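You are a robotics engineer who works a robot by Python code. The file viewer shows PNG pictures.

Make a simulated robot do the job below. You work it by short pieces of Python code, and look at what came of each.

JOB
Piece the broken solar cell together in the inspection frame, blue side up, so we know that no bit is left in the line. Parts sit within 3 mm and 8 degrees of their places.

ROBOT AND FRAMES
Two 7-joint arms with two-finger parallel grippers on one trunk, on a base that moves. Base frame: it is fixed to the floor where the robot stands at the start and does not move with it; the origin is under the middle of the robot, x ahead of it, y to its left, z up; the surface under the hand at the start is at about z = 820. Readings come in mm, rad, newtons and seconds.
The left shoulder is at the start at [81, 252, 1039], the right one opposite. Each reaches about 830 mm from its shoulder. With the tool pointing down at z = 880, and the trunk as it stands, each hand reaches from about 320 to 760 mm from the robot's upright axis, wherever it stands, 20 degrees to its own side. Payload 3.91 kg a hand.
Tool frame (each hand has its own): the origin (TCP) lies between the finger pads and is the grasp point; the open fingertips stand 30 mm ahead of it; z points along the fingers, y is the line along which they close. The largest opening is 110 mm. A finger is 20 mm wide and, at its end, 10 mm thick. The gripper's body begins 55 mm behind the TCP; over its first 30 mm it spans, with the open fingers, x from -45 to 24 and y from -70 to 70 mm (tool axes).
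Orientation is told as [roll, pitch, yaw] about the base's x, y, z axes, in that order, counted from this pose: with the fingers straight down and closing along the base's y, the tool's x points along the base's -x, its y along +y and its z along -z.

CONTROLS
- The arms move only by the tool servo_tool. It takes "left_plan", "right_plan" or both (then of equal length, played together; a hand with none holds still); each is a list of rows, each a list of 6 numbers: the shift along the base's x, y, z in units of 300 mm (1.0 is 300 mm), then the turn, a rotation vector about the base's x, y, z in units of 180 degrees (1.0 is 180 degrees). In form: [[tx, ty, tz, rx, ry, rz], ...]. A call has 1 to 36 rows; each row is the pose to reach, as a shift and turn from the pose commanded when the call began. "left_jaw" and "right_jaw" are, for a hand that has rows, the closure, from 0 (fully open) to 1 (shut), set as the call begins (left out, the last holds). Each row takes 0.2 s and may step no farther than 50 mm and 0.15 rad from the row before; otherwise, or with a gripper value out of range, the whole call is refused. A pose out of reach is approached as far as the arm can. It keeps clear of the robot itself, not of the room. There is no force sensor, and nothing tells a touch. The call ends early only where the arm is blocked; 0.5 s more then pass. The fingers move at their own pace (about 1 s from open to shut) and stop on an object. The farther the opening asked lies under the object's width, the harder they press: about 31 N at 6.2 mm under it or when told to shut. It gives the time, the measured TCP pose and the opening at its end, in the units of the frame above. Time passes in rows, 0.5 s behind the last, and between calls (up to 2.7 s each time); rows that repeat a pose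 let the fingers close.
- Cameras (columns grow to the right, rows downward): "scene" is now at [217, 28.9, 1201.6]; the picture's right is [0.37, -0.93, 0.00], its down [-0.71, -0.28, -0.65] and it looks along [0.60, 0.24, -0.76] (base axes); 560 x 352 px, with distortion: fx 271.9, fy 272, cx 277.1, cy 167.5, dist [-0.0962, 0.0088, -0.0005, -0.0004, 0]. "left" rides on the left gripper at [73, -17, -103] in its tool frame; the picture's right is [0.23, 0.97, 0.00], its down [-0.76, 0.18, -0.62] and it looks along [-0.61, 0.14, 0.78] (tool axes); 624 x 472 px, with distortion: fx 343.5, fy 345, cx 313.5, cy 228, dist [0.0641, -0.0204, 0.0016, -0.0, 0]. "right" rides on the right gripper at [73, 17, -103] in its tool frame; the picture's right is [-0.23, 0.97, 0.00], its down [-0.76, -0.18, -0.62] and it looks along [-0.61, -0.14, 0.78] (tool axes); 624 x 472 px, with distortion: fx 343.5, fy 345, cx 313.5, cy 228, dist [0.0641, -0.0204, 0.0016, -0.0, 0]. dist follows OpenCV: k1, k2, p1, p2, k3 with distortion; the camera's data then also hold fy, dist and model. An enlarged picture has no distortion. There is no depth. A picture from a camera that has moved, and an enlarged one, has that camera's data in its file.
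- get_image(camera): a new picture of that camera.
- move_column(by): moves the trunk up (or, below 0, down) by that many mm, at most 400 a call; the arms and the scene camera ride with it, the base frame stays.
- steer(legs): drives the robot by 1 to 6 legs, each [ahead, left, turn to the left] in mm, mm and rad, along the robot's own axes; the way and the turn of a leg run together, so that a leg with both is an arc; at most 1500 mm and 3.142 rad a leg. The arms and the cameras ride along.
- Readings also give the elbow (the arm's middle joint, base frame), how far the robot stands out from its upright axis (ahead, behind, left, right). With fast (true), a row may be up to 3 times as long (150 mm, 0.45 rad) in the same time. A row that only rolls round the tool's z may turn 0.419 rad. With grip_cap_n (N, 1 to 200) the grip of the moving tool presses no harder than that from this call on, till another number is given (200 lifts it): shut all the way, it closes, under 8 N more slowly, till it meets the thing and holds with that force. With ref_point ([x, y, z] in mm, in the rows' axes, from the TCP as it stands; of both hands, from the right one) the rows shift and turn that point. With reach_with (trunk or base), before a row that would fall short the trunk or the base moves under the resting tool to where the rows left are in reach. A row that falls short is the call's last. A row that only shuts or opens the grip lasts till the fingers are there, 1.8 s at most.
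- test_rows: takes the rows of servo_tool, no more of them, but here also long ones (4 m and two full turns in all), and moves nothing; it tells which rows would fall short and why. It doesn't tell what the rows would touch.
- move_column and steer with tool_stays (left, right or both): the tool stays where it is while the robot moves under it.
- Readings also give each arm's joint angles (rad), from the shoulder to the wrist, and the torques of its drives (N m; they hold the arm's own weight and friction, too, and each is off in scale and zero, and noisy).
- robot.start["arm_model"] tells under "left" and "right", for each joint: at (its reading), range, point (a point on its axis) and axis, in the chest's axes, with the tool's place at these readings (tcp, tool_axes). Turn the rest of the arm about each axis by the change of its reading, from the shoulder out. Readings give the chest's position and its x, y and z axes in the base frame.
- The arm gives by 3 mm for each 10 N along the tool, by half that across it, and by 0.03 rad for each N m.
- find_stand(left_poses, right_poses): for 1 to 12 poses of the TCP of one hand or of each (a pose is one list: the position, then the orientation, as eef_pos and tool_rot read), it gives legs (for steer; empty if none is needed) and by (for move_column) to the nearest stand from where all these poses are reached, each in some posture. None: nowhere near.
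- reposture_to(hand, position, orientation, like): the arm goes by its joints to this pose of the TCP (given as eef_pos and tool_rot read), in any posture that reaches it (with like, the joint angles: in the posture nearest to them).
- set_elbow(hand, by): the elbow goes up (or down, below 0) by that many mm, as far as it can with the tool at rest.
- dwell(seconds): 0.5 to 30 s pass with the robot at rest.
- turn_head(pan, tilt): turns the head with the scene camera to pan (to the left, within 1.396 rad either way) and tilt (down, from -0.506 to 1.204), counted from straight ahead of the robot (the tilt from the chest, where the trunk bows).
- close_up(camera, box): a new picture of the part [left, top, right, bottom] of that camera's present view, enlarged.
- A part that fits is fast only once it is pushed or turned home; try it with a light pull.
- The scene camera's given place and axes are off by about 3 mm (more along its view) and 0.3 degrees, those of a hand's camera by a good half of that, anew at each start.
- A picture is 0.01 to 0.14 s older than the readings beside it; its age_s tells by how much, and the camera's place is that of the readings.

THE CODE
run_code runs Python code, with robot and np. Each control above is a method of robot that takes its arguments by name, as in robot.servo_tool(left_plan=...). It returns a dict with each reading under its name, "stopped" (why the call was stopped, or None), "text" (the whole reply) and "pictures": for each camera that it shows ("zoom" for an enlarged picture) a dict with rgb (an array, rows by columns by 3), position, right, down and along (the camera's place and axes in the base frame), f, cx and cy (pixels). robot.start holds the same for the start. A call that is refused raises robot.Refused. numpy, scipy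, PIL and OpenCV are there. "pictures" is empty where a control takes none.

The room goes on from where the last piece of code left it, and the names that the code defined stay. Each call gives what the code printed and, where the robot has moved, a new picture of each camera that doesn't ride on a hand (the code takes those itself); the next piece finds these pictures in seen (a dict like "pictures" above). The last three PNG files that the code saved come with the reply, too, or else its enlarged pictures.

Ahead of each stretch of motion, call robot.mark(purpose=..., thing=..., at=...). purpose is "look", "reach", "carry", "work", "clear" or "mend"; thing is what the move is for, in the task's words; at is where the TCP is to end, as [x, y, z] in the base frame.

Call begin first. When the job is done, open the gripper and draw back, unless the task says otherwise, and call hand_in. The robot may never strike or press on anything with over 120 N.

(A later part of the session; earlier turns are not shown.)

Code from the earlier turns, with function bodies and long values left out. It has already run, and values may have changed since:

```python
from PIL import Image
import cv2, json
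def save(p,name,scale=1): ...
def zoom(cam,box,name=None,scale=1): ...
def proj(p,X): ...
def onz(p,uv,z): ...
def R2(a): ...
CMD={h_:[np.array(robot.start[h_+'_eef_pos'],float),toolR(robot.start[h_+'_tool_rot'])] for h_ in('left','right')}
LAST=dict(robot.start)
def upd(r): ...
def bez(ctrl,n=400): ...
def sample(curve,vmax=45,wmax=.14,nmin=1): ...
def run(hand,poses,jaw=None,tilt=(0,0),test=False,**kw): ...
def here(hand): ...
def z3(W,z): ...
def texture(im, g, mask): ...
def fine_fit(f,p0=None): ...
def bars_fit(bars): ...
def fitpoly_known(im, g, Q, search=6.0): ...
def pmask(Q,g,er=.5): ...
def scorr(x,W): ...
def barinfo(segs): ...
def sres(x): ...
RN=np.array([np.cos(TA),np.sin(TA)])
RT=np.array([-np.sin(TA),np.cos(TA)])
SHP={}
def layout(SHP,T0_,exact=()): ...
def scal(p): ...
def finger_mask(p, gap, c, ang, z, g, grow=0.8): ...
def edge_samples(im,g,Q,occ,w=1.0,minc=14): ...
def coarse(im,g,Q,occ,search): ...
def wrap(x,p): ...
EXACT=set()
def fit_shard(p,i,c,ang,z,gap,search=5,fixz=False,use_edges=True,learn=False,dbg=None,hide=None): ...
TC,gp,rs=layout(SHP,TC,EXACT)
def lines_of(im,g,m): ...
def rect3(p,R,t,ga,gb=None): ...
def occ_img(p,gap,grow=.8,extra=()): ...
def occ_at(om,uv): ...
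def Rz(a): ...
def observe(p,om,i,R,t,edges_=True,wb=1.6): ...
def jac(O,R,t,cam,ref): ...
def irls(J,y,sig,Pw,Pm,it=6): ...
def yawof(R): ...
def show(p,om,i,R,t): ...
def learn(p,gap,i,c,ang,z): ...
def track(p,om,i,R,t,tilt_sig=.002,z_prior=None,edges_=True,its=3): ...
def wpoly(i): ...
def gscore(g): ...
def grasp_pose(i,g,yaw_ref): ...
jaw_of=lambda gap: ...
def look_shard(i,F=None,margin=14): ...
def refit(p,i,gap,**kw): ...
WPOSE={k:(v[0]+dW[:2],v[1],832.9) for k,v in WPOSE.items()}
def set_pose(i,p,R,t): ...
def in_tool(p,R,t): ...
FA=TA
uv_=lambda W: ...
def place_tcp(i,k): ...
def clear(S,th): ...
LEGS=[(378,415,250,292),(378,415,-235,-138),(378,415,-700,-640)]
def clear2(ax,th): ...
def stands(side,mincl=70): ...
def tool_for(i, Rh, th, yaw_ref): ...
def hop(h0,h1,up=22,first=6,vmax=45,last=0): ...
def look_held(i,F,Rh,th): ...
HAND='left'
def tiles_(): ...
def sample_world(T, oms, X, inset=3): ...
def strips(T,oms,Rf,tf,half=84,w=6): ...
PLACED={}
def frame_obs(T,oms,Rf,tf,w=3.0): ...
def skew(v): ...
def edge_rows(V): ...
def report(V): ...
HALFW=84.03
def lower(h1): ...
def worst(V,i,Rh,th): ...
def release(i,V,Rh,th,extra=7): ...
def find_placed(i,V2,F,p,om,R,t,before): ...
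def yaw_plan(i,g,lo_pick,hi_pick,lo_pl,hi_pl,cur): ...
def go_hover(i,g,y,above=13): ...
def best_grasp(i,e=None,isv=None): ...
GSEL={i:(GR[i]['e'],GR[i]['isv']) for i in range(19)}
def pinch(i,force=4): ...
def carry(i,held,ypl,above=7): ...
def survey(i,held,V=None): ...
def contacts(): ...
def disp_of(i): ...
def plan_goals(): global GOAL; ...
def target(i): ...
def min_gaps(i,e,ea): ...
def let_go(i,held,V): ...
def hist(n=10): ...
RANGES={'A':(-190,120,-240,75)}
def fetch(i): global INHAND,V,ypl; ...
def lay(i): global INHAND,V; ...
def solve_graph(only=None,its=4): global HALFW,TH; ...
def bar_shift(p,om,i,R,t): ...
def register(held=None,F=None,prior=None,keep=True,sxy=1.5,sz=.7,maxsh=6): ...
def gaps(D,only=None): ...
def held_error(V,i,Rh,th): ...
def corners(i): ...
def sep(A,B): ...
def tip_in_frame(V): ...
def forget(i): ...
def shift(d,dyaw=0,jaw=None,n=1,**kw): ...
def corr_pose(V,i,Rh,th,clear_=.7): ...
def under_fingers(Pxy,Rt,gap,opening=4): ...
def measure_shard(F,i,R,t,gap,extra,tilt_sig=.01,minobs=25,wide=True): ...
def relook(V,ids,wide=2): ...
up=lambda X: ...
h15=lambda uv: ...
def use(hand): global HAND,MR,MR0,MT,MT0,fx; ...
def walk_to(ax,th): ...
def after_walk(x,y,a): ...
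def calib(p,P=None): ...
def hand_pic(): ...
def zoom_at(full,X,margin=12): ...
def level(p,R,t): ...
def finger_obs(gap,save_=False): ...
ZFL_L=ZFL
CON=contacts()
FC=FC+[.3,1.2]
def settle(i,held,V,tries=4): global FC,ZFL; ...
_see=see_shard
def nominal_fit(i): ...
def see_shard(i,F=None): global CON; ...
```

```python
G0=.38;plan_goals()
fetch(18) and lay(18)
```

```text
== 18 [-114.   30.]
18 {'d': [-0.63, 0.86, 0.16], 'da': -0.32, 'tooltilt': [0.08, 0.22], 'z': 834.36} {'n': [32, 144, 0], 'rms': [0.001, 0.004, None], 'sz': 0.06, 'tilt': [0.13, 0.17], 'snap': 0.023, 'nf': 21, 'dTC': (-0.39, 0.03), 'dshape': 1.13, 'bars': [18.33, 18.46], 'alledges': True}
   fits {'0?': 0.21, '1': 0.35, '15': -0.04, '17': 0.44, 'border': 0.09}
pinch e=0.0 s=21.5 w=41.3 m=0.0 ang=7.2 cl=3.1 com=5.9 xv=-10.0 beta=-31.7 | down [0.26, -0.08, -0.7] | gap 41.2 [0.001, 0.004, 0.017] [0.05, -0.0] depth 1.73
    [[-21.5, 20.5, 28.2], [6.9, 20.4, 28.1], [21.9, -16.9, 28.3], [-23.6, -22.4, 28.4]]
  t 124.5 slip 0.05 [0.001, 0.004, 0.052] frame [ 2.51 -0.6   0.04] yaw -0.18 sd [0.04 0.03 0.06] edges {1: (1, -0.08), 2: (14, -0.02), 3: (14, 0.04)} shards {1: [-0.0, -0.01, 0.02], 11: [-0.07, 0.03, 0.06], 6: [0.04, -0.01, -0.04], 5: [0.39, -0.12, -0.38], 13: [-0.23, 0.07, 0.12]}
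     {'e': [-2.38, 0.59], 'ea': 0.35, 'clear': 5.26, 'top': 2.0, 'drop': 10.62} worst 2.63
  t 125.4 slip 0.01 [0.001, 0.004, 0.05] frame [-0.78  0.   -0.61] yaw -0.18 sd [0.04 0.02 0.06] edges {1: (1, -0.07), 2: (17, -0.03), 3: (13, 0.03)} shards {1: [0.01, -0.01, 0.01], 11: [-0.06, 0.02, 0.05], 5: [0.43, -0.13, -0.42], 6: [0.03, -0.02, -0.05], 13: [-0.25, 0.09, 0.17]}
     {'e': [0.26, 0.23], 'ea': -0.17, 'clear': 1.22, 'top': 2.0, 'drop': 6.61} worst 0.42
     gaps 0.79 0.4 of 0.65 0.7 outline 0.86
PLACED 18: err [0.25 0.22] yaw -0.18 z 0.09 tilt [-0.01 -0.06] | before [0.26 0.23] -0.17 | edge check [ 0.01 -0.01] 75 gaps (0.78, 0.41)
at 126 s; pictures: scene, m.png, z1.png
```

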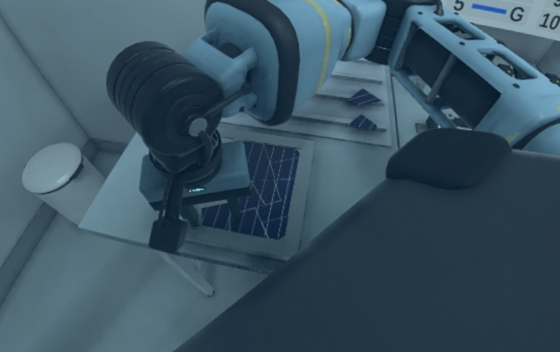

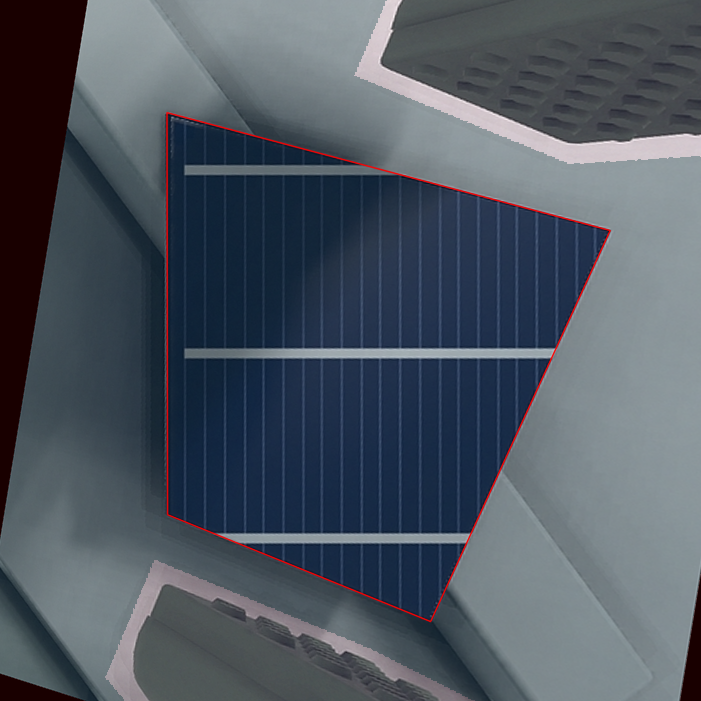

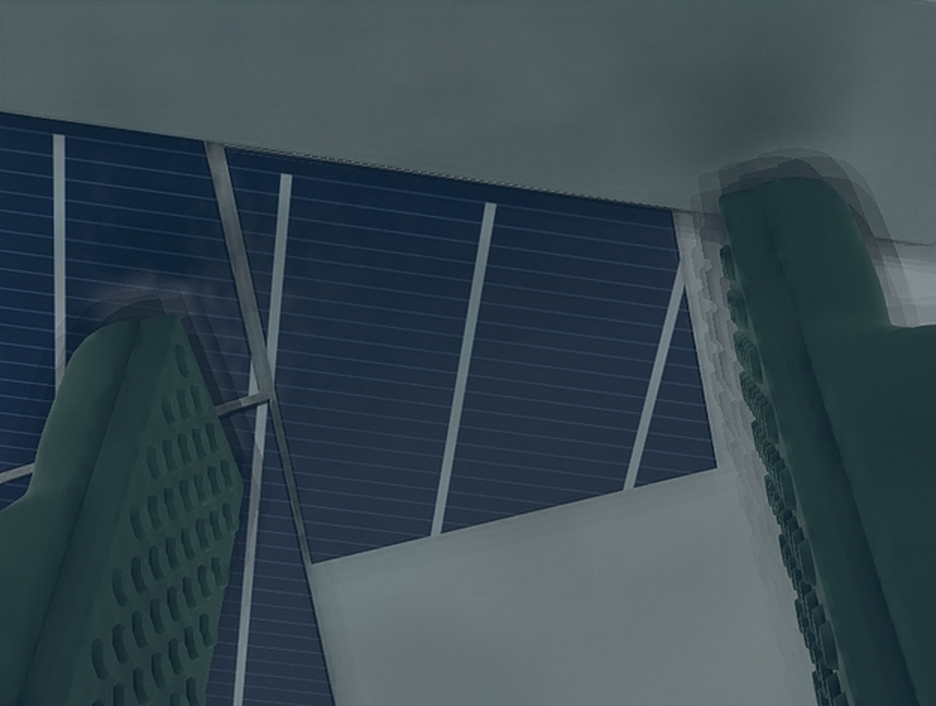

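```python
print({k:np.r_[v[:2],np.degrees(v[2])].round(2).tolist() for k,v in GOAL.items()})
fetch(8) and lay(8)
```

```text
{1: [-1.16, -0.65, 0.19], 6: [-0.13, -1.36, 0.08], 5: [0.25, -0.01, 0.01], 7: [0.44, -0.18, 0.24], 3: [0.44, -0.22, 0.54], 11: [-0.08, -0.65, 0.08], 17: [-0.5, 0.38, 0.1], 13: [-0.19, -0.7, -0.15], 10: [0.26, -0.89, 0.07], 12: [0.75, -0.47, -0.05], 18: [-0.55, 0.73, 0.08], 0: [-0.93, 0.91, 0.02], 2: [0.11, 0.84, 0.06], 4: [0.36, 0.55, -0.03], 8: [0.3, 0.21, -0.02], 9: [0.83, 0.58, 0.07], 14: [-0.53, 0.93, 0.08], 15: [-0.24, 0.72, 0.11], 16: [0.67, 0.9, 0.05]}
== 8 [ -61. -185.]
8 {'d': [-0.57, 1.47, -0.35], 'da': -0.23, 'tooltilt': [-0.2, -0.55], 'z': 833.85} {'n': [45, 189, 0], 'rms': [0.004, 0.004, None], 'sz': 0.05, 'tilt': [0.13, 0.37], 'snap': 0.013, 'nf': 33, 'dTC': (-0.31, -0.0), 'dshape': 0.92, 'bars': [18.4, 18.56], 'alledges': True}
   fits {'2': 0.43, '3': 0.2, '4?': 0.57, '7': 0.44, '9?': 0.7, '15': 0.51, '17': 0.47}
pinch e=3.0 s=34.5 w=47.3 m=4.7 ang=0.0 cl=3.6 com=-10.8 xv=5.3 beta=22.1 | down [-0.22, -0.59, -0.67] | gap 47.4 [0.004, 0.005, 0.037] [0.16, 0.06] depth 2.33
    [[-30.3, -24.1, 27.8], [-5.8, 23.4, 27.7], [43.0, -9.4, 27.6], [34.4, -23.4, 27.6]]
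  t 135.3 slip 0.07 [0.004, 0.005, 0.048] frame [-0.86 -0.14  0.45] yaw -0.19 sd [0.02 0.02 0.04] edges {0: (6, -0.05), 1: (8, -0.07), 3: (12, 0.08)} shards {7: [-0.0, -0.01, -0.04], 3: [0.0, -0.01, 0.07], 5: [-0.02, -0.01, -0.01], 10: [-0.03, -0.04, -0.14], 13: [0.09, 0.11, 0.19], 11: [0.07, 0.04, 0.09]}
     {'e': [0.81, -0.02], 'ea': 0.29, 'clear': 6.55, 'top': 0.14, 'drop': 10.73} worst 0.96
  t 136.1 slip 0.0 [0.004, 0.005, 0.047] frame [-0.54  0.1  -0.86] yaw -0.23 sd [0.02 0.02 0.04] edges {0: (6, -0.07), 1: (8, -0.05), 3: (11, 0.1)} shards {7: [0.0, -0.01, -0.05], 3: [0.0, -0.01, 0.07], 5: [-0.02, -0.01, -0.02], 10: [-0.03, -0.03, -0.12], 13: [0.09, 0.11, 0.19], 11: [0.07, 0.05, 0.09]}
     {'e': [0.99, -0.1], 'ea': -0.17, 'clear': 1.71, 'top': 0.14, 'drop': 5.83} worst 1.06
     gaps 0.22 0.1 of 0.71 0.72 outline 0.06
  t 136.4 slip 0.0 [0.004, 0.005, 0.047] frame [0.02 0.26 0.22] yaw -0.26 sd [0.02 0.02 0.04] edges {0: (6, -0.07), 1: (8, -0.04), 3: (10, 0.08)} shards {7: [-0.01, -0.01, -0.04], 3: [0.01, -0.01, 0.06], 5: [-0.02, -0.01, -0.02], 10: [-0.02, -0.03, -0.11], 13: [0.09, 0.1, 0.17], 11: [0.05, 0.04, 0.09]}
     {'e': [0.11, -0.29], 'ea': -0.18, 'clear': 0.64, 'top': 0.14, 'drop': 4.75} worst 0.42
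     gaps 0.37 0.74 of 0.71 0.72 outline 0.21
PLACED 8: err [-0.02 -0.27] yaw -0.15 z 0.11 tilt [ 0.08 -0.06] | before [ 0.11 -0.29] -0.18 | edge check [ 0.07 -0.06] 85 gaps (0.44, 0.62)
at 137 s; pictures: scene, m.png, z1.png
```

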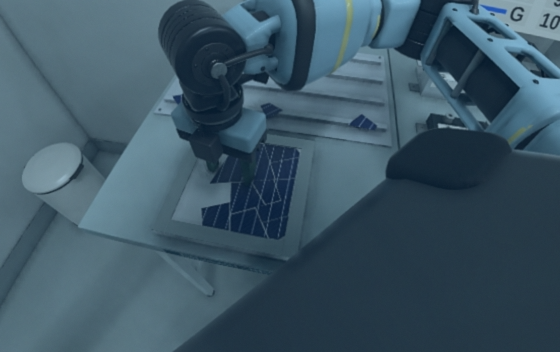

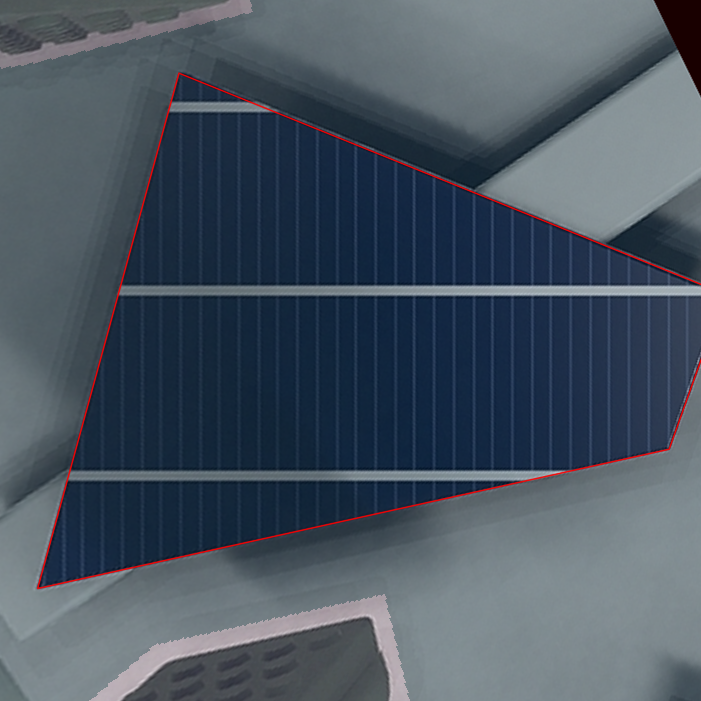

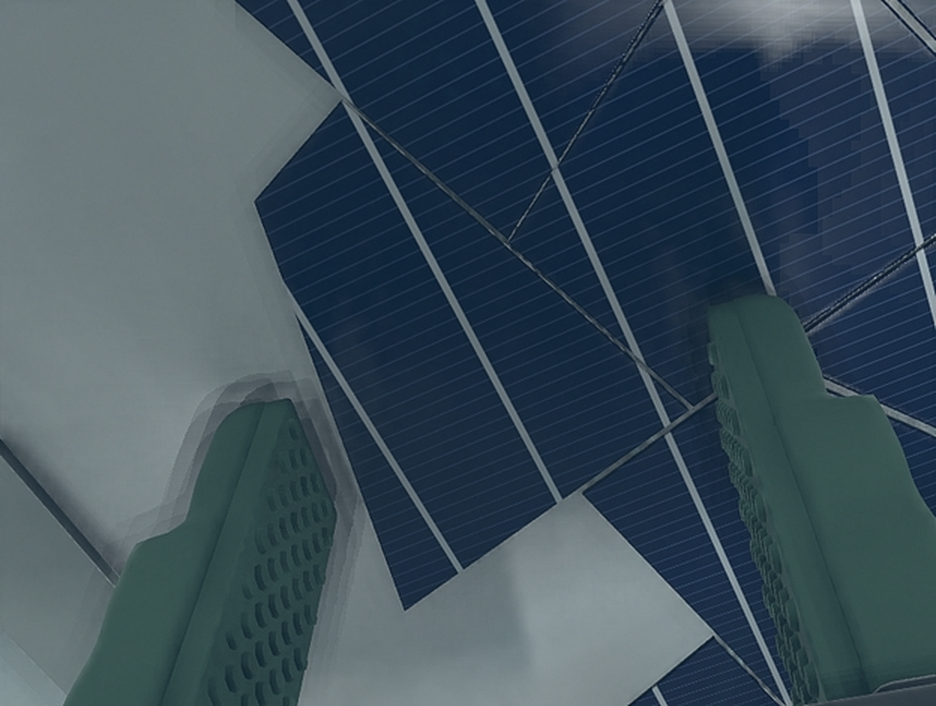

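```python
rem=[15,14,0,2,4,9,16];PKs={};PLs={}
for i in rem:
    g=best_grasp(i);c,an,z=WPOSE[i];PLs[i]=uv_(FC+R2(FA)@(TC[i]+R2(-an)@(g['c']-c)));PKs[i]=uv_(g['c'])
def clear3(ax,th):
    pts=np.array([ax+R2(th)@[x,y] for x in(-100,0,100,165) for y in np.linspace(-170,170,18)])
    dl=min(np.hypot(np.maximum(0,np.maximum(a-pts[:,0],pts[:,0]-b)),np.maximum(0,np.maximum(c_-pts[:,1],pts[:,1]-d))).min() for a,b,c_,d in LEGS)
    pts=np.array([ax+R2(th)@[x,y] for x in np.linspace(-316,90,12) for y in(-190,-100,0,100,190)])
    return dl,np.hypot(np.maximum(0,335-pts[:,0]),np.maximum(0,pts[:,1]-304)).min()
for sub in(rem,[15,14,0,2,9]):
  for th in(-50,-55,-60,-65):
    best=None
    for su in range(260,420,5):
        for sv in range(340,450,5):
            S=np.array([su,sv]);ax=S-R2(np.radians(th))@[81,252];cl=clear3(ax,np.radians(th))
            if min(cl)<52: continue
            m=min(min(640-np.linalg.norm(PKs[i]-S),np.linalg.norm(PLs[i]-S)-256) for i in sub)
            if best is None or m>best[0]: best=(m,S,ax,cl)
    m,S,ax,cl=best;print(th,round(m),S,ax.round(),np.round(cl),{i:(round(np.linalg.norm(PKs[i]-S)),round(np.linalg.norm(PLs[i]-S))) for i in sub})
```

```text
-50 21 [330 405] [ 85. 305.] [57. 72.] {15: (583, 326), 14: (547, 287), 0: (347, 281), 2: (459, 298), 4: (609, 325), 9: (485, 348), 16: (619, 324)}
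-55 28 [345 415] [ 92. 337.] [52. 77.] {15: (575, 331), 14: (536, 293), 0: (339, 288), 2: (457, 301), 4: (610, 328), 9: (475, 349), 16: (612, 325)}
-60 31 [350 415] [ 91. 359.] [58. 80.] {15: (571, 330), 14: (531, 291), 0: (335, 287), 2: (454, 299), 4: (608, 326), 9: (471, 346), 16: (608, 323)}
-65 35 [365 420] [102. 387.] [55. 85.] {15: (560, 332), 14: (519, 293), 0: (326, 291), 2: (449, 299), 4: (605, 325), 9: (459, 343), 16: (599, 320)}
-50 53 [345 440] [100. 340.] [52. 95.] {15: (587, 356), 14: (545, 317), 0: (353, 313), 2: (477, 324), 9: (486, 370)}
-55 60 [360 445] [107. 367.] [ 52. 100.] {15: (577, 357), 14: (533, 318), 0: (345, 316), 2: (473, 324), 9: (474, 368)}
-60 60 [360 445] [101. 389.] [ 61. 105.] {15: (577, 357), 14: (533, 318), 0: (345, 316), 2: (473, 324), 9: (474, 368)}
-65 60 [360 445] [ 97. 412.] [ 71. 110.] {15: (577, 357), 14: (533, 318), 0: (345, 316), 2: (473, 324), 9: (474, 368)}
at 137 s; pictures: none, as the robot has not moved
```

```python
h0=here('right');W=558*RN-101*RT;tg=np.array([*W,990,np.radians(-170)])
ps=np.vstack([[h0+[0,0,6,0]],sample(bez([h0+[0,0,6,0],h0+[0,0,80,0],tg]))]);t=run('right',ps,test=True);print(t)
if t.startswith('every'):
    robot.mark(purpose='clear',thing='solar cell shard 8',at=[float(v) for v in tg[:3]])
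    run('right',ps)
    robot.mark(purpose='reach',thing='solar cell shard 15',at=[float(WPOSE[15][0][0]),float(WPOSE[15][0][1]),861.])
    r=walk_to(np.array([86,360.]),np.radians(-60))
    r=upd(robot.turn_head(pan=.75,tilt=.95))
```

```text
every row is in reach
leg [-43.01 603.96  -1.92] to [ 36.6 368.3] -0.912
time: 145.0
left_eef_pos: [486.0, 226.3, 974.5]
left_tool_rot: [0.002, -0.001, -2.638]
left_finger_gap: 54.5
left_joint angles: [2.482, 1.061, -1.536, 2.208, 1.894, -1.73, -0.571]
left_joint torques: [13.55, -2.38, 5.48, -2.07, -0.05, 0.09, -0.05]
left_elbow: [603.2, 506.1, 1105.9]
right_eef_pos: [-7.2, -108.0, 990.3]
right_tool_rot: [0.0, 0.0, 1.418]
right_finger_gap: 53.7
right_joint angles: [2.276, 1.328, -1.199, 2.309, -1.201, 1.906, 1.881]
right_joint torques: [9.42, -1.65, 8.4, -2.9, -0.44, 0.01, 0.1]
right_elbow: [-295.5, -125.9, 1067.6]
trunk travel left (down, up): [-306.0, 208.0]
robot x, y, heading: [33.5, 371.3, -0.895]
stands out: [460.0, 315.0, 593.0, 638.0]
chest position: [71.0, 326.1, 1055.8]
chest axes: [[0.5239, -0.6514, -0.5489], [0.7791, 0.6269, -0.0004], [0.3443, -0.4274, 0.8359]]
head pan, tilt: [-0.682, 0.949]
cut short: leg 1
left [486.8 222.  975. ] -2.642
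right [  -6.3 -110.4  990. ] -4.871
at 147 s; pictures: scene
```

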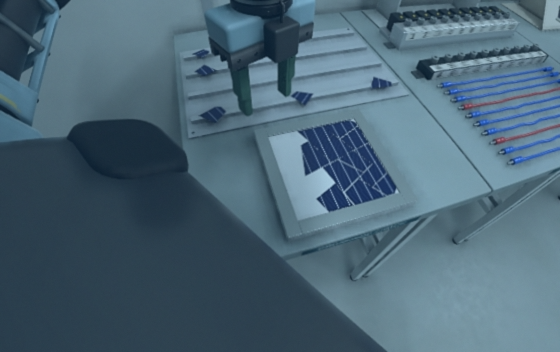

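```python
print({k:v for k,v in LAST.items() if 'cut' in k or 'stop' in k or 'bump' in k});print(list(LAST.keys()))
for hd in('left','right'): CMD[hd][0][:2]=LAST[hd+'_eef_pos'][:2]
use('left');TIPX=1.5;ZFL=ZFL_L
Sn=seen['scene'];zz=zoom('scene',[170,10,440,250]);im=cv2.resize(np.asarray(zz['rgb']).astype(np.uint8),None,fx=2.2,fy=2.2,interpolation=cv2.INTER_CUBIC)
for i in rem: cv2.polylines(im,[((proj(zz,z3(wpoly(i),832))+.5)*2.2).astype(np.int32)],True,(255,0,0),1)
for i in PLACED: cv2.polylines(im,[((proj(zz,corners(i)@Rz(FA).T+np.r_[FC,ZFL])+.5)*2.2).astype(np.int32)],True,(255,0,0),1)
Image.fromarray(im).save('m.png')
F=hand_pic();save(F,'l.png',1.5)
save(robot.get_image(camera='right')['pictures']['right'],'r.png',1.5)
```

```text
{'stopped': None, 'cut short': 'leg 1'}
['stopped', 'text', 'time', 'left_eef_pos', 'left_tool_rot', 'left_finger_gap', 'left_joint angles', 'left_joint torques', 'left_elbow', 'right_eef_pos', 'right_tool_rot', 'right_finger_gap', 'right_joint angles', 'right_joint torques', 'right_elbow', 'trunk travel left (down, up)', 'robot x, y, heading', 'stands out', 'chest position', 'chest axes', 'head pan, tilt', 'pictures', 'arm_model', "left joints allow a turn about the tool's z of", "right joints allow a turn about the tool's z of", 'cut short']
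at 147 s; pictures: m.png, l.png, r.png
```

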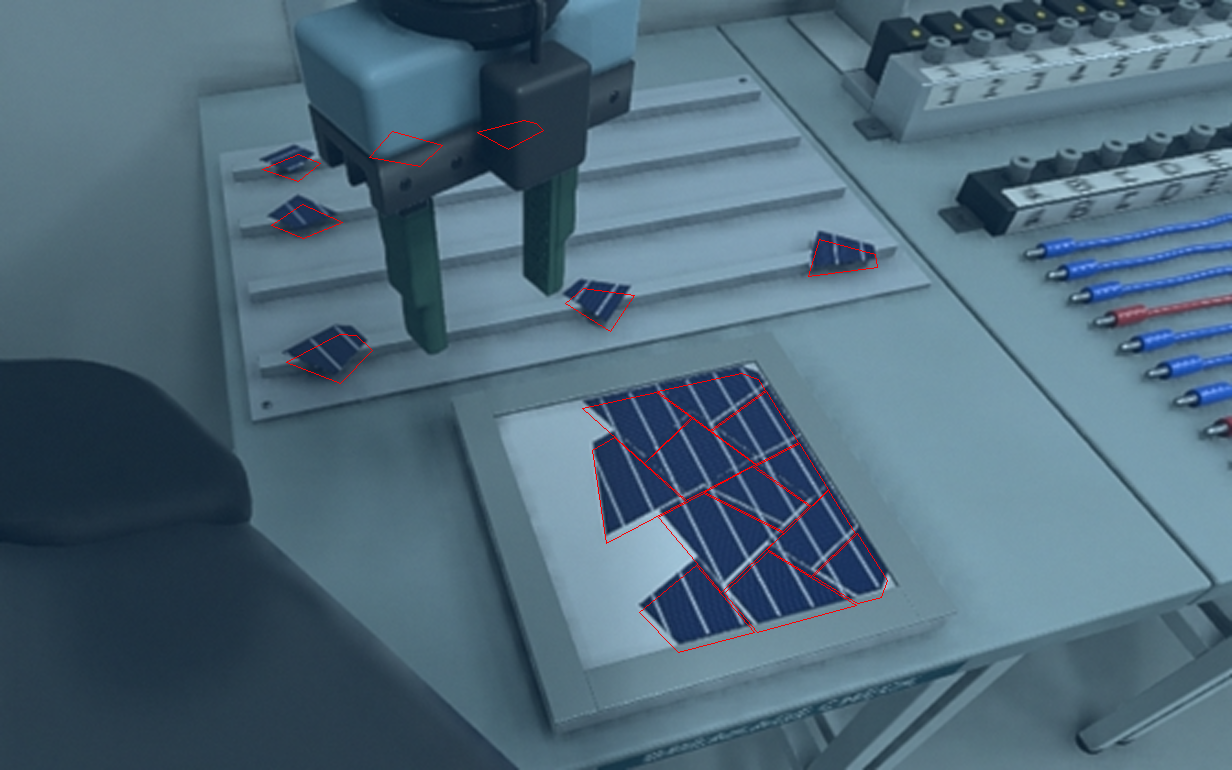

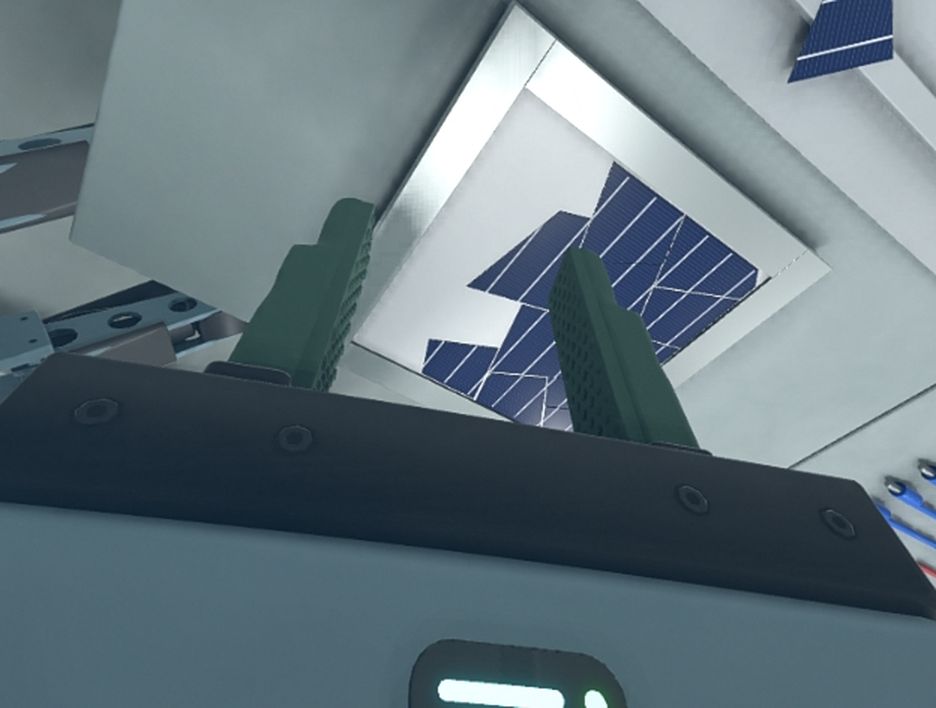

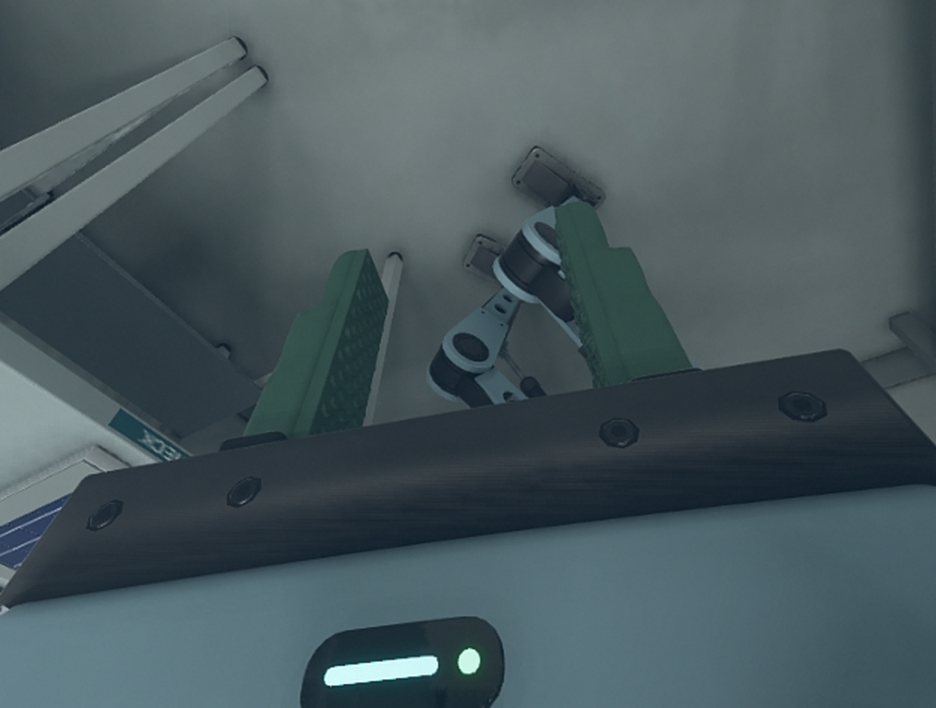

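```python
FC0,FA0=FC.copy(),FA
print(onz(F,[h15((526,88))],ZFL+2).round(1),(Rz(FA)@[84.5,84.5,0])[:2]+FC)
V=register(None,F,keep=False,sxy=4,sz=1.5);print(report(V));print(V['t'].round(2),FC.round(2),np.degrees(yawof(V['R'])).round(2))
```

```text
[[517.3 220.7 837.1]] [516.655761   222.56938032]
frame [ 0.58 -0.77 -0.06] yaw 0.04 sd [0.01 0.02 0.04] edges {0: (20, 0.07), 1: (19, 0.18), 2: (6, -0.11), 3: (6, -0.21)} shards {8: [0.03, 0.06, 0.14], 3: [0.0, 0.05, 0.05], 7: [-0.1, -0.28, -0.37], 17: [0.13, 0.15, 0.27], 18: [0.03, -0.04, -0.08], 12: [-0.01, -0.01, 0.04]}
[444.93 126.66 835.04] [444.34 127.43] 7.8
at 147 s; pictures: 998_zoom.png, 999_zoom.png, 1000_zoom.png
```

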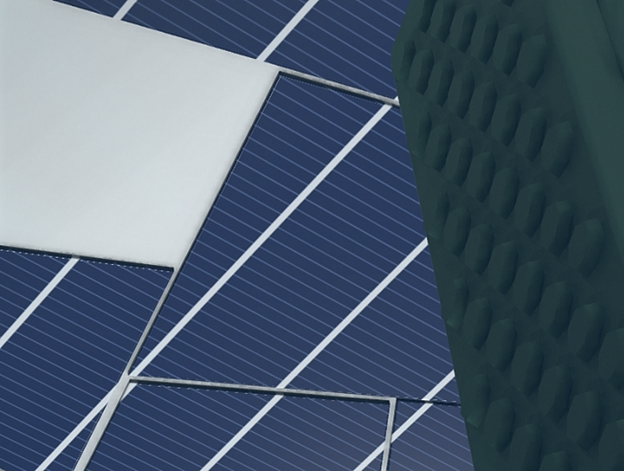

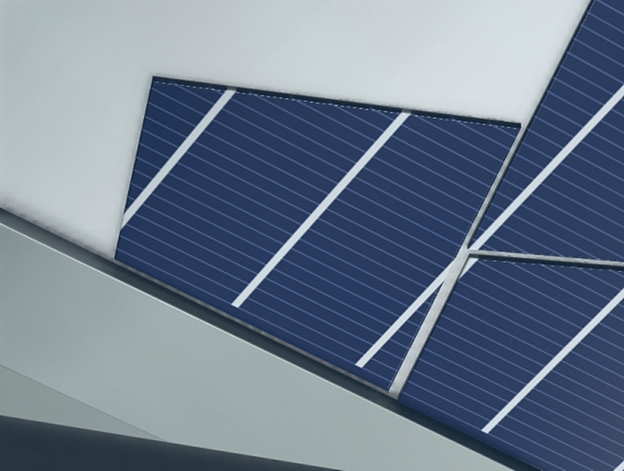

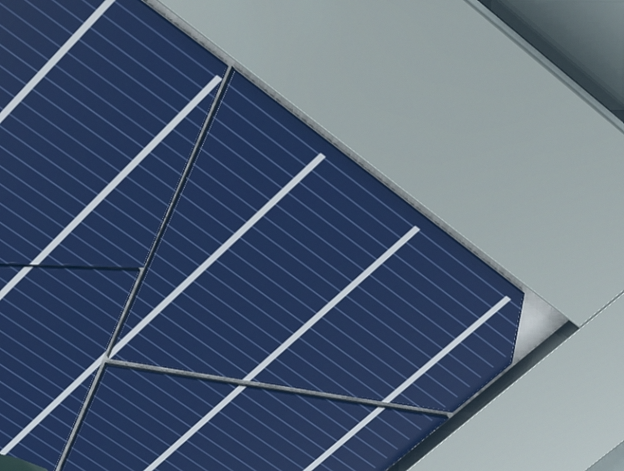

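```python
FC=V['t'][:2].copy();STAND='B';RANGES['B']=(-215,100,-290,20);GSEL[0]=(2,True);DEPTH=1.9
for k in rem: WPOSE[k]=(WPOSE[k][0],WPOSE[k][1],833.2)
def go_hover(i,g,y,above=13):
    c,y=grasp_pose(i,g,y);zg=WPOSE[i][2]-DEPTH+30;h0=here(HAND);h1=np.array([*c,zg+above,y])
    if h0[2]>h1[2]+60: ps=sample(bez([h0,[*(h0[:2]*.3+c*.7),915,h0[3]*.3+y*.7],h1+[0,0,25,0],h1]),wmax=.145)
    else: ps=hop(h0,h1,up=18,first=5)
    t=run(HAND,ps,test=True)
    if not t.startswith('every'): print(t);return None
    robot.mark(purpose='reach',thing=f'solar cell shard {i}',at=[float(c[0]),float(c[1]),float(zg)])
    return run(HAND,ps,jaw=jaw_of(g['w']+9))
fetch(15) and lay(15)
```

```text
== 15 [-115.  -57.]
15 {'d': [-1.02, 0.48, 0.41], 'da': -0.17, 'tooltilt': [-0.14, -0.07], 'z': 833.61} {'n': [37, 161, 0], 'rms': [0.002, 0.003, None], 'sz': 0.05, 'tilt': [0.14, 0.21], 'snap': 0.055, 'nf': 25, 'dTC': (0.24, -0.02), 'dshape': 0.35, 'bars': [18.52, 18.37], 'alledges': True}
   fits {'0?': 0.18, '2': 0.45, '8': 0.42, '14?': -0.94, '17': 0.49, '18': 0.5}
pinch e=2.0 s=26.5 w=39.3 m=0.0 ang=9.3 cl=3.3 com=6.4 xv=-10.0 beta=-34.0 | down [0.79, -0.39, -0.15] | gap 39.1 [0.003, 0.004, 0.028] [0.16, 0.24] depth 1.9
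    [[-22.4, 14.6, 28.2], [24.8, 22.1, 28.2], [26.6, -19.5, 28.0], [-16.6, -19.3, 28.0]]
  t 154.3 slip 0.13 [0.003, 0.003, 0.033] frame [ 0.53 -0.43 -0.34] yaw -0.04 sd [0.02 0.04 0.05] edges {0: (6, -0.02), 1: (15, -0.01), 2: (14, 0.19)} shards {18: [-0.0, 0.05, 0.09], 17: [-0.09, 0.06, 0.11], 1: [0.03, 0.08, 0.11]}
     {'e': [-0.39, 0.43], 'ea': 0.69, 'clear': 7.62, 'top': 0.12, 'drop': 11.05} worst 0.93
  t 155.4 slip 0.01 [0.003, 0.004, 0.027] frame [-0.18  0.38  0.6 ] yaw -0.09 sd [0.02 0.03 0.04] edges {0: (6, -0.01), 1: (14, -0.01), 2: (13, 0.18)} shards {18: [-0.0, 0.04, 0.08], 17: [-0.08, 0.06, 0.1], 1: [0.02, 0.1, 0.11]}
     {'e': [0.01, -0.28], 'ea': -0.33, 'clear': 0.14, 'top': 0.13, 'drop': 3.58} worst 0.43
     gaps 0.22 0.73 of 0.59 0.66 outline 0.4
  t 156.0 slip 0.0 [0.003, 0.004, 0.029] frame [ 0.29 -0.33  0.52] yaw 0.03 sd [0.02 0.04 0.05] edges {0: (6, -0.01), 1: (15, -0.12), 2: (13, 0.13)} shards {18: [-0.08, 0.16, 0.05], 17: [-0.02, -0.02, 0.05], 1: [0.06, 0.03, 0.06]}
     {'e': [-0.18, 0.37], 'ea': 0.14, 'clear': 0.13, 'top': 0.13, 'drop': 3.55} worst 0.47
     gaps 0.54 0.2 of 0.59 0.66 outline 0.66
  t 156.4 slip 0.0 [0.003, 0.004, 0.029] frame [ 0.23 -0.15 -0.4 ] yaw 0.04 sd [0.02 0.04 0.05] edges {0: (6, -0.02), 1: (14, -0.12), 2: (13, 0.12)} shards {18: [-0.07, 0.13, 0.04], 17: [-0.01, -0.02, 0.04], 1: [0.06, 0.02, 0.05]}
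     {'e': [-0.23, 0.23], 'ea': 0.09, 'clear': 1.04, 'top': 0.13, 'drop': 4.46} worst 0.37
     gaps 0.46 0.33 of 0.58 0.66 outline 0.58
PLACED 15: err [-0.14  0.24] yaw 0.11 z 0.02 tilt [-0.02  0.08] | before [-0.23  0.23] 0.09 | edge check [-0.01  0.07] 49 gaps (0.55, 0.34)
at 157 s; pictures: scene, m.png, z1.png
```

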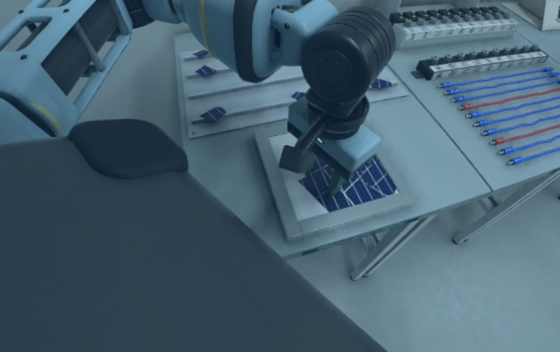

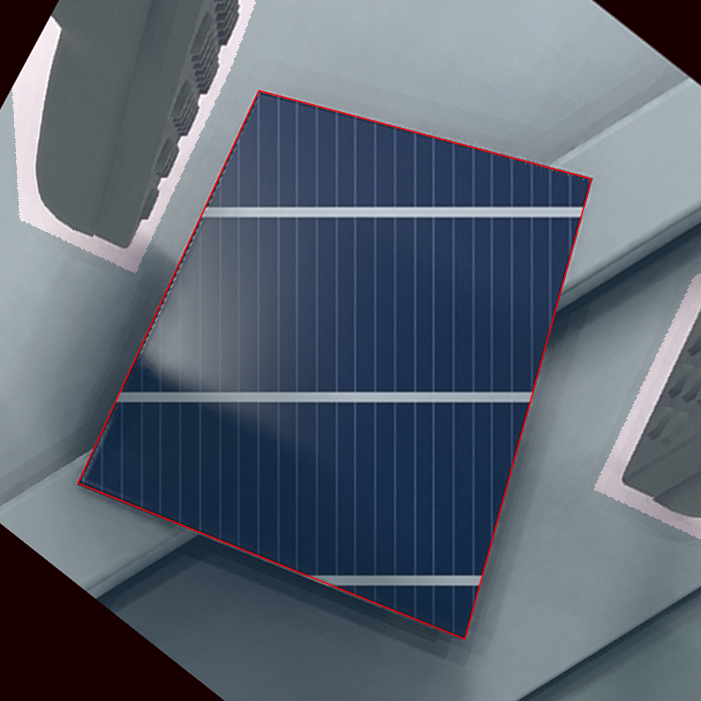

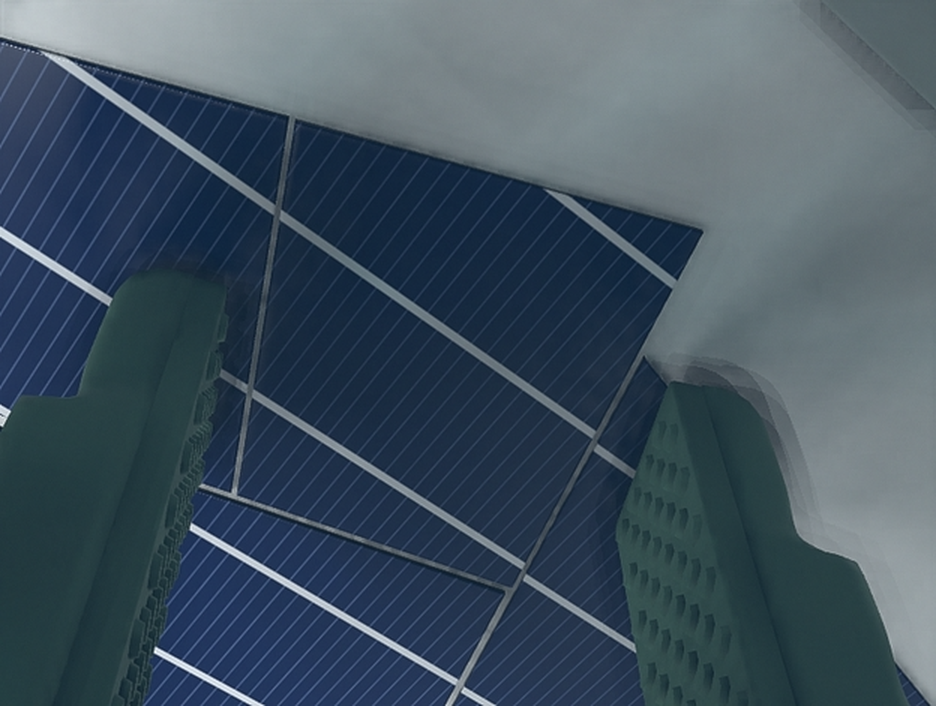

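```python
print({k:np.r_[disp_of(k)[:2],np.degrees(disp_of(k)[2])].round(2).tolist() for k in(8,18,15)})
F=hand_pic();gap=LAST['left_finger_gap']
for j in(18,8):
    m=measure_shard(F,j,V['R']@PLACED[j][0],V['t']+V['R']@PLACED[j][1],gap,[],tilt_sig=.03,minobs=12)
    print(j,None if m is None else ((V['R'].T@(m[1]-V['t'])-PLACED[j][1]).round(2),np.degrees(yawof(V['R'].T@m[0])-yawof(PLACED[j][0])).round(2)))
V=relook(V,[18,15]);plan_goals()
_cp=corr_pose
def corr_pose(V,i,Rh,th,clear_=1.15): return _cp(V,i,Rh,th,clear_)
def settle(i,held,V,tries=4):
    global FC,ZFL
    h1,inf=corr_pose(V,i,*held);d=V['t']-V['t0'];h1[:3]-=np.clip(.35*d,-.5,.5);lower(h1)
    for k in range(tries+1):
        held,V=survey(i,held,V);h1,inf=corr_pose(V,i,*held);e,ea,*_=held_error(V,i,*held);hard,soft=min_gaps(i,e,ea);h0_,s0_=min_gaps(i,np.zeros(2),0)
        Q=(SHP[i]@R2(ea+GOAL[i][2]).T+TC[i]+GOAL[i][:2]+e);ps=min([sep(Q,corners(j)) for j in PLACED]+[HALFW-np.abs(Q).max()])
        print('     gaps',hard,soft,'of',h0_,s0_,'outline',round(ps,2))
        ok=ps>min(.25,h0_*.4) and soft>min(.3,s0_*.45) and .25<inf['clear']<2.3 and len(V['sh'])>0
        if ok or k==tries: FC=FC+.4*(V['t'][:2]-FC);ZFL+=.4*(V['t'][2]-ZFL);return held,V,ok
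        h0=here(HAND);run(HAND,np.array([h0+(h1-h0)*.85]))
save(V['_T'][2],'l.png',2)
```

```text
{8: [0.29, -0.08, -0.16], 18: [-0.57, 0.86, 0.12], 15: [-0.4, 0.96, 0.18]}
18 (array([-0.01,  0.1 ,  0.07]), np.float64(0.06))
8 (array([-0.07,  0.06,  0.12]), np.float64(0.01))
   18 disp [-0.61  0.95] 0.17 corner z [ 0.03  0.01 -0.03 -0.01]
   15 disp [-0.43  1.01] 0.19 corner z [-0.08 -0.08 -0.03 -0.03]
   tip [-27.88  30.44   2.73] gap 45.7 frame [ 0.04 -0.04 -0.02] yaw 0.00 sd [0.03 0.03 0.04] edges {0: (5, 0.04), 1: (14, -0.05), 2: (13, 0.12)} shards {17: [-0.02, 0.03, 0.07], 8: [-0.09, 0.07, 0.12], 18: [-0.01, 0.05, 0.09], 15: [0.01, -0.01, -0.07]}
at 157 s; pictures: l.png
```

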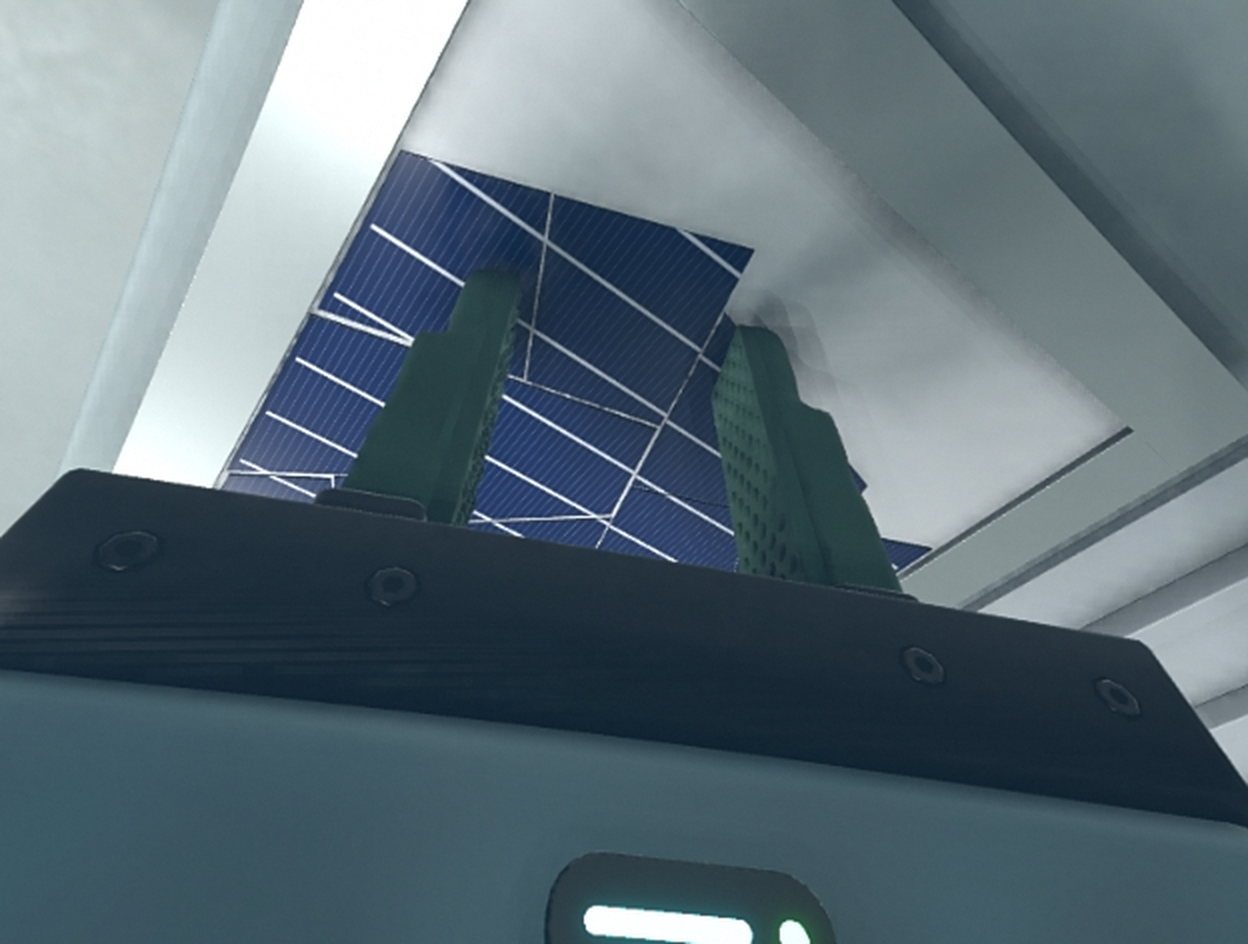

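```python
GSEL[2]=(1,False)
fetch(2) and lay(2)
```

```text
== 2 [ -48. -185.]
2 {'d': [1.55, 0.72, 0.84], 'da': -0.22, 'tooltilt': [-0.1, -0.21], 'z': 834.04} {'n': [26, 85, 0], 'rms': [0.002, 0.005, None], 'sz': 0.07, 'tilt': [0.17, 0.27], 'snap': 0.016, 'nf': 19, 'dTC': (-0.03, -0.08), 'dshape': 0.17, 'bars': [18.56], 'alledges': True}
   fits {'4?': 0.57, '8': 0.45, '14?': 0.41, '15': 0.43, 'border': 0.33}
pinch e=1.0 s=6.0 w=38.3 m=0.0 ang=12.4 cl=3.3 com=-9.4 xv=10.0 beta=33.8 | down [-0.81, 1.2, -0.26] | gap 38.2 [0.002, 0.006, 0.03] [0.14, 0.32] depth 1.73
    [[-22.5, -12.0, 28.4], [-6.2, 19.2, 28.4], [13.9, 19.2, 28.3], [16.7, -20.5, 28.1]]
  t 165.4 slip 0.54 [0.002, 0.007, 0.052] frame [-0.83  0.43 -0.06] yaw 0.02 sd [0.02 0.02 0.03] edges {1: (8, 0.02), 2: (5, -0.08), 3: (6, -0.04)} shards {8: [0.03, 0.05, 0.08], 17: [0.05, 0.04, 0.07], 7: [-0.0, -0.04, -0.04], 3: [-0.01, 0.0, -0.02], 5: [-0.08, -0.13, -0.17], 1: [0.0, 0.01, 0.05]}
     {'e': [1.03, -0.33], 'ea': -0.57, 'clear': 5.61, 'top': 2.0, 'drop': 10.75} worst 1.29
  t 166.4 slip 0.0 [0.002, 0.007, 0.047] frame [ 0.3  -0.14  0.49] yaw -0.01 sd [0.02 0.02 0.03] edges {1: (7, 0.02), 2: (2, -0.02), 3: (6, -0.04)} shards {8: [0.02, 0.03, 0.06], 17: [0.04, 0.05, 0.07], 7: [0.01, -0.04, -0.04], 3: [-0.01, -0.0, -0.03], 5: [-0.08, -0.14, -0.17], 1: [0.0, 0.0, 0.04]}
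     {'e': [0.01, -0.05], 'ea': 0.02, 'clear': 0.76, 'top': 2.0, 'drop': 5.88} worst 0.06
     gaps 0.81 0.69 of 0.82 0.71 outline 0.86
PLACED 2: err [ 0.02 -0.06] yaw 0.03 z 0.11 tilt [ 0.01 -0.06] | before [ 0.01 -0.05] 0.02 | edge check [0.09 0.02] 78 gaps (0.88, 0.66)
at 167 s; pictures: scene, m.png, z1.png
```

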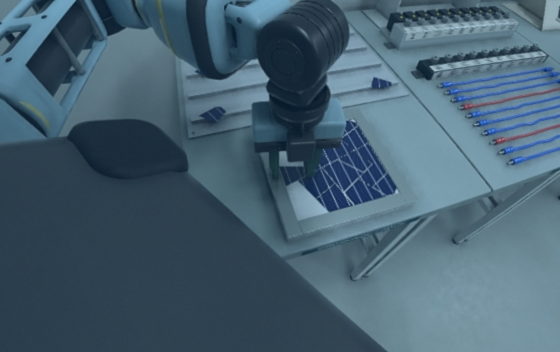

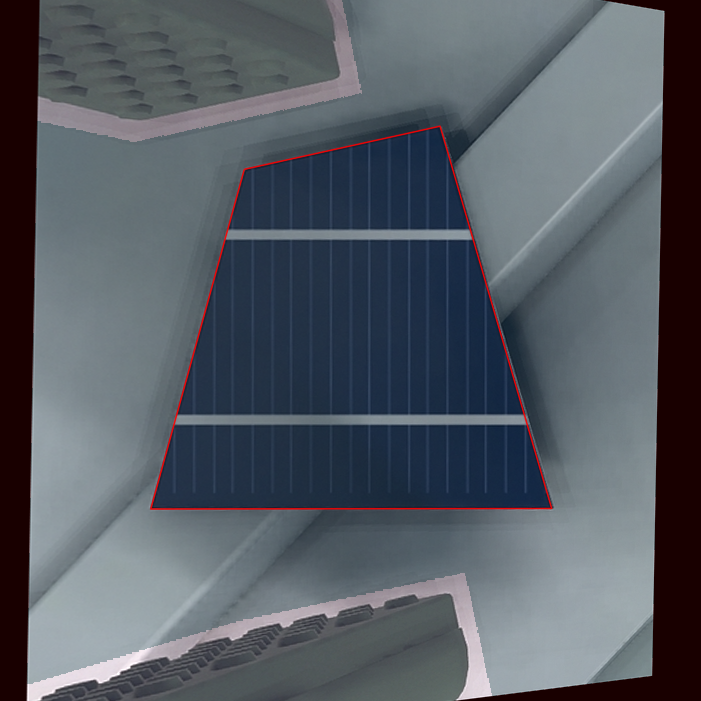

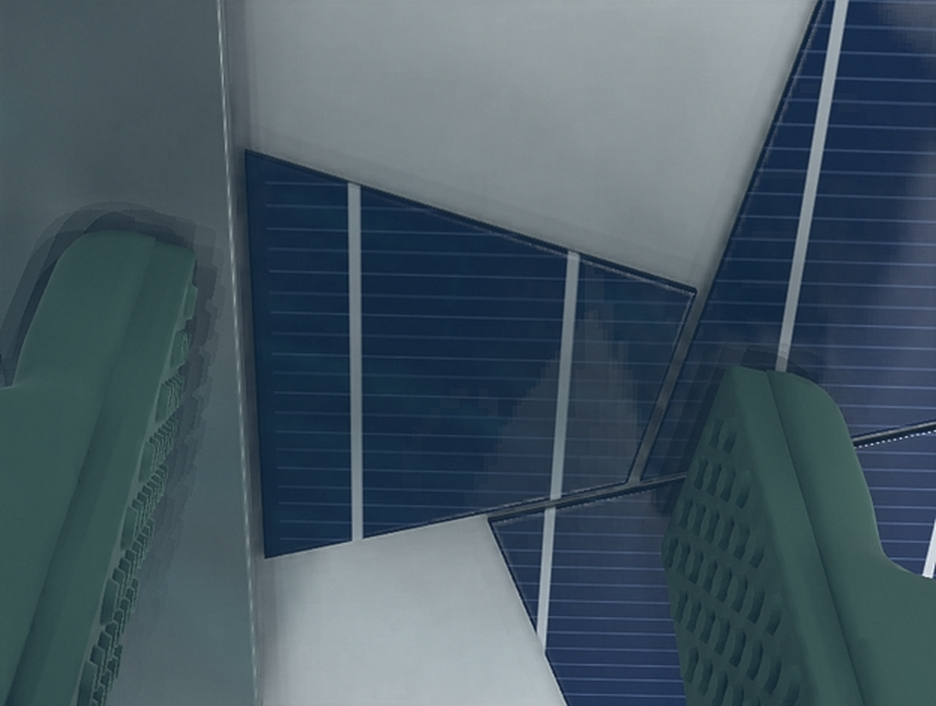

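```python
fetch(14) and lay(14)
```

```text
== 14 [-58.   8.]
14 {'d': [0.63, 0.17, 0.45], 'da': -0.54, 'tooltilt': [-0.41, -0.09], 'z': 833.65} {'n': [18, 96, 0], 'rms': [0.002, 0.003, None], 'sz': 0.1, 'tilt': [0.3, 0.09], 'snap': 0.007, 'nf': 18, 'dTC': (0.03, -0.11), 'dshape': 1.14, 'bars': [18.56], 'alledges': True}
   fits {'0?': -0.8, '2': 0.47, '15': 0.14, 'border': 0.34}
pinch e=1.0 s=13.5 w=31.9 m=2.9 ang=0.0 cl=2.3 com=-7.6 xv=7.1 beta=24.2 | down [0.39, 0.06, 0.33] | gap 31.4 [0.001, 0.003, 0.029] [0.34, 0.24] depth 2.23
    [[-19.1, -5.6, 28.0], [-13.4, 15.9, 27.9], [19.5, 16.2, 27.6], [7.5, -15.8, 27.7]]
  t 176.3 slip 0.09 [0.001, 0.003, 0.024] frame [ 1.16  1.05 -0.23] yaw -0.03 sd [0.02 0.02 0.04] edges {1: (7, -0.11), 2: (8, 0.03)} shards {15: [-0.01, 0.01, 0.01], 2: [-0.06, -0.01, 0.09], 18: [-0.0, -0.0, -0.01], 17: [-0.09, -0.0, 0.03], 1: [0.06, -0.02, -0.09], 7: [0.08, -0.03, -0.03]}
     {'e': [-1.34, -0.92], 'ea': 0.1, 'clear': 5.73, 'top': 2.0, 'drop': 11.4} worst 1.66
  t 177.2 slip 0.0 [0.001, 0.003, 0.027] frame [-0.03 -0.33  0.24] yaw 0.01 sd [0.02 0.02 0.03] edges {1: (6, -0.1), 2: (8, 0.02)} shards {2: [-0.1, -0.01, 0.13], 15: [-0.01, 0.01, 0.01], 18: [0.01, -0.0, -0.02], 17: [-0.07, -0.02, 0.03], 1: [0.05, -0.02, -0.09], 7: [0.07, -0.02, -0.01]}
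     {'e': [-0.2, 0.04], 'ea': 0.02, 'clear': 1.12, 'top': 2.0, 'drop': 6.77} worst 0.21
     gaps 0.52 0.47 of 0.48 0.66 outline 0.36
PLACED 14: err [-0.22  0.25] yaw 0.06 z 0.11 tilt [0.01 0.02] | before [-0.2   0.04] 0.02 | edge check [-0.06  0.07] 53 gaps (0.29, 0.52)
at 178 s; pictures: scene, m.png, z1.png
```

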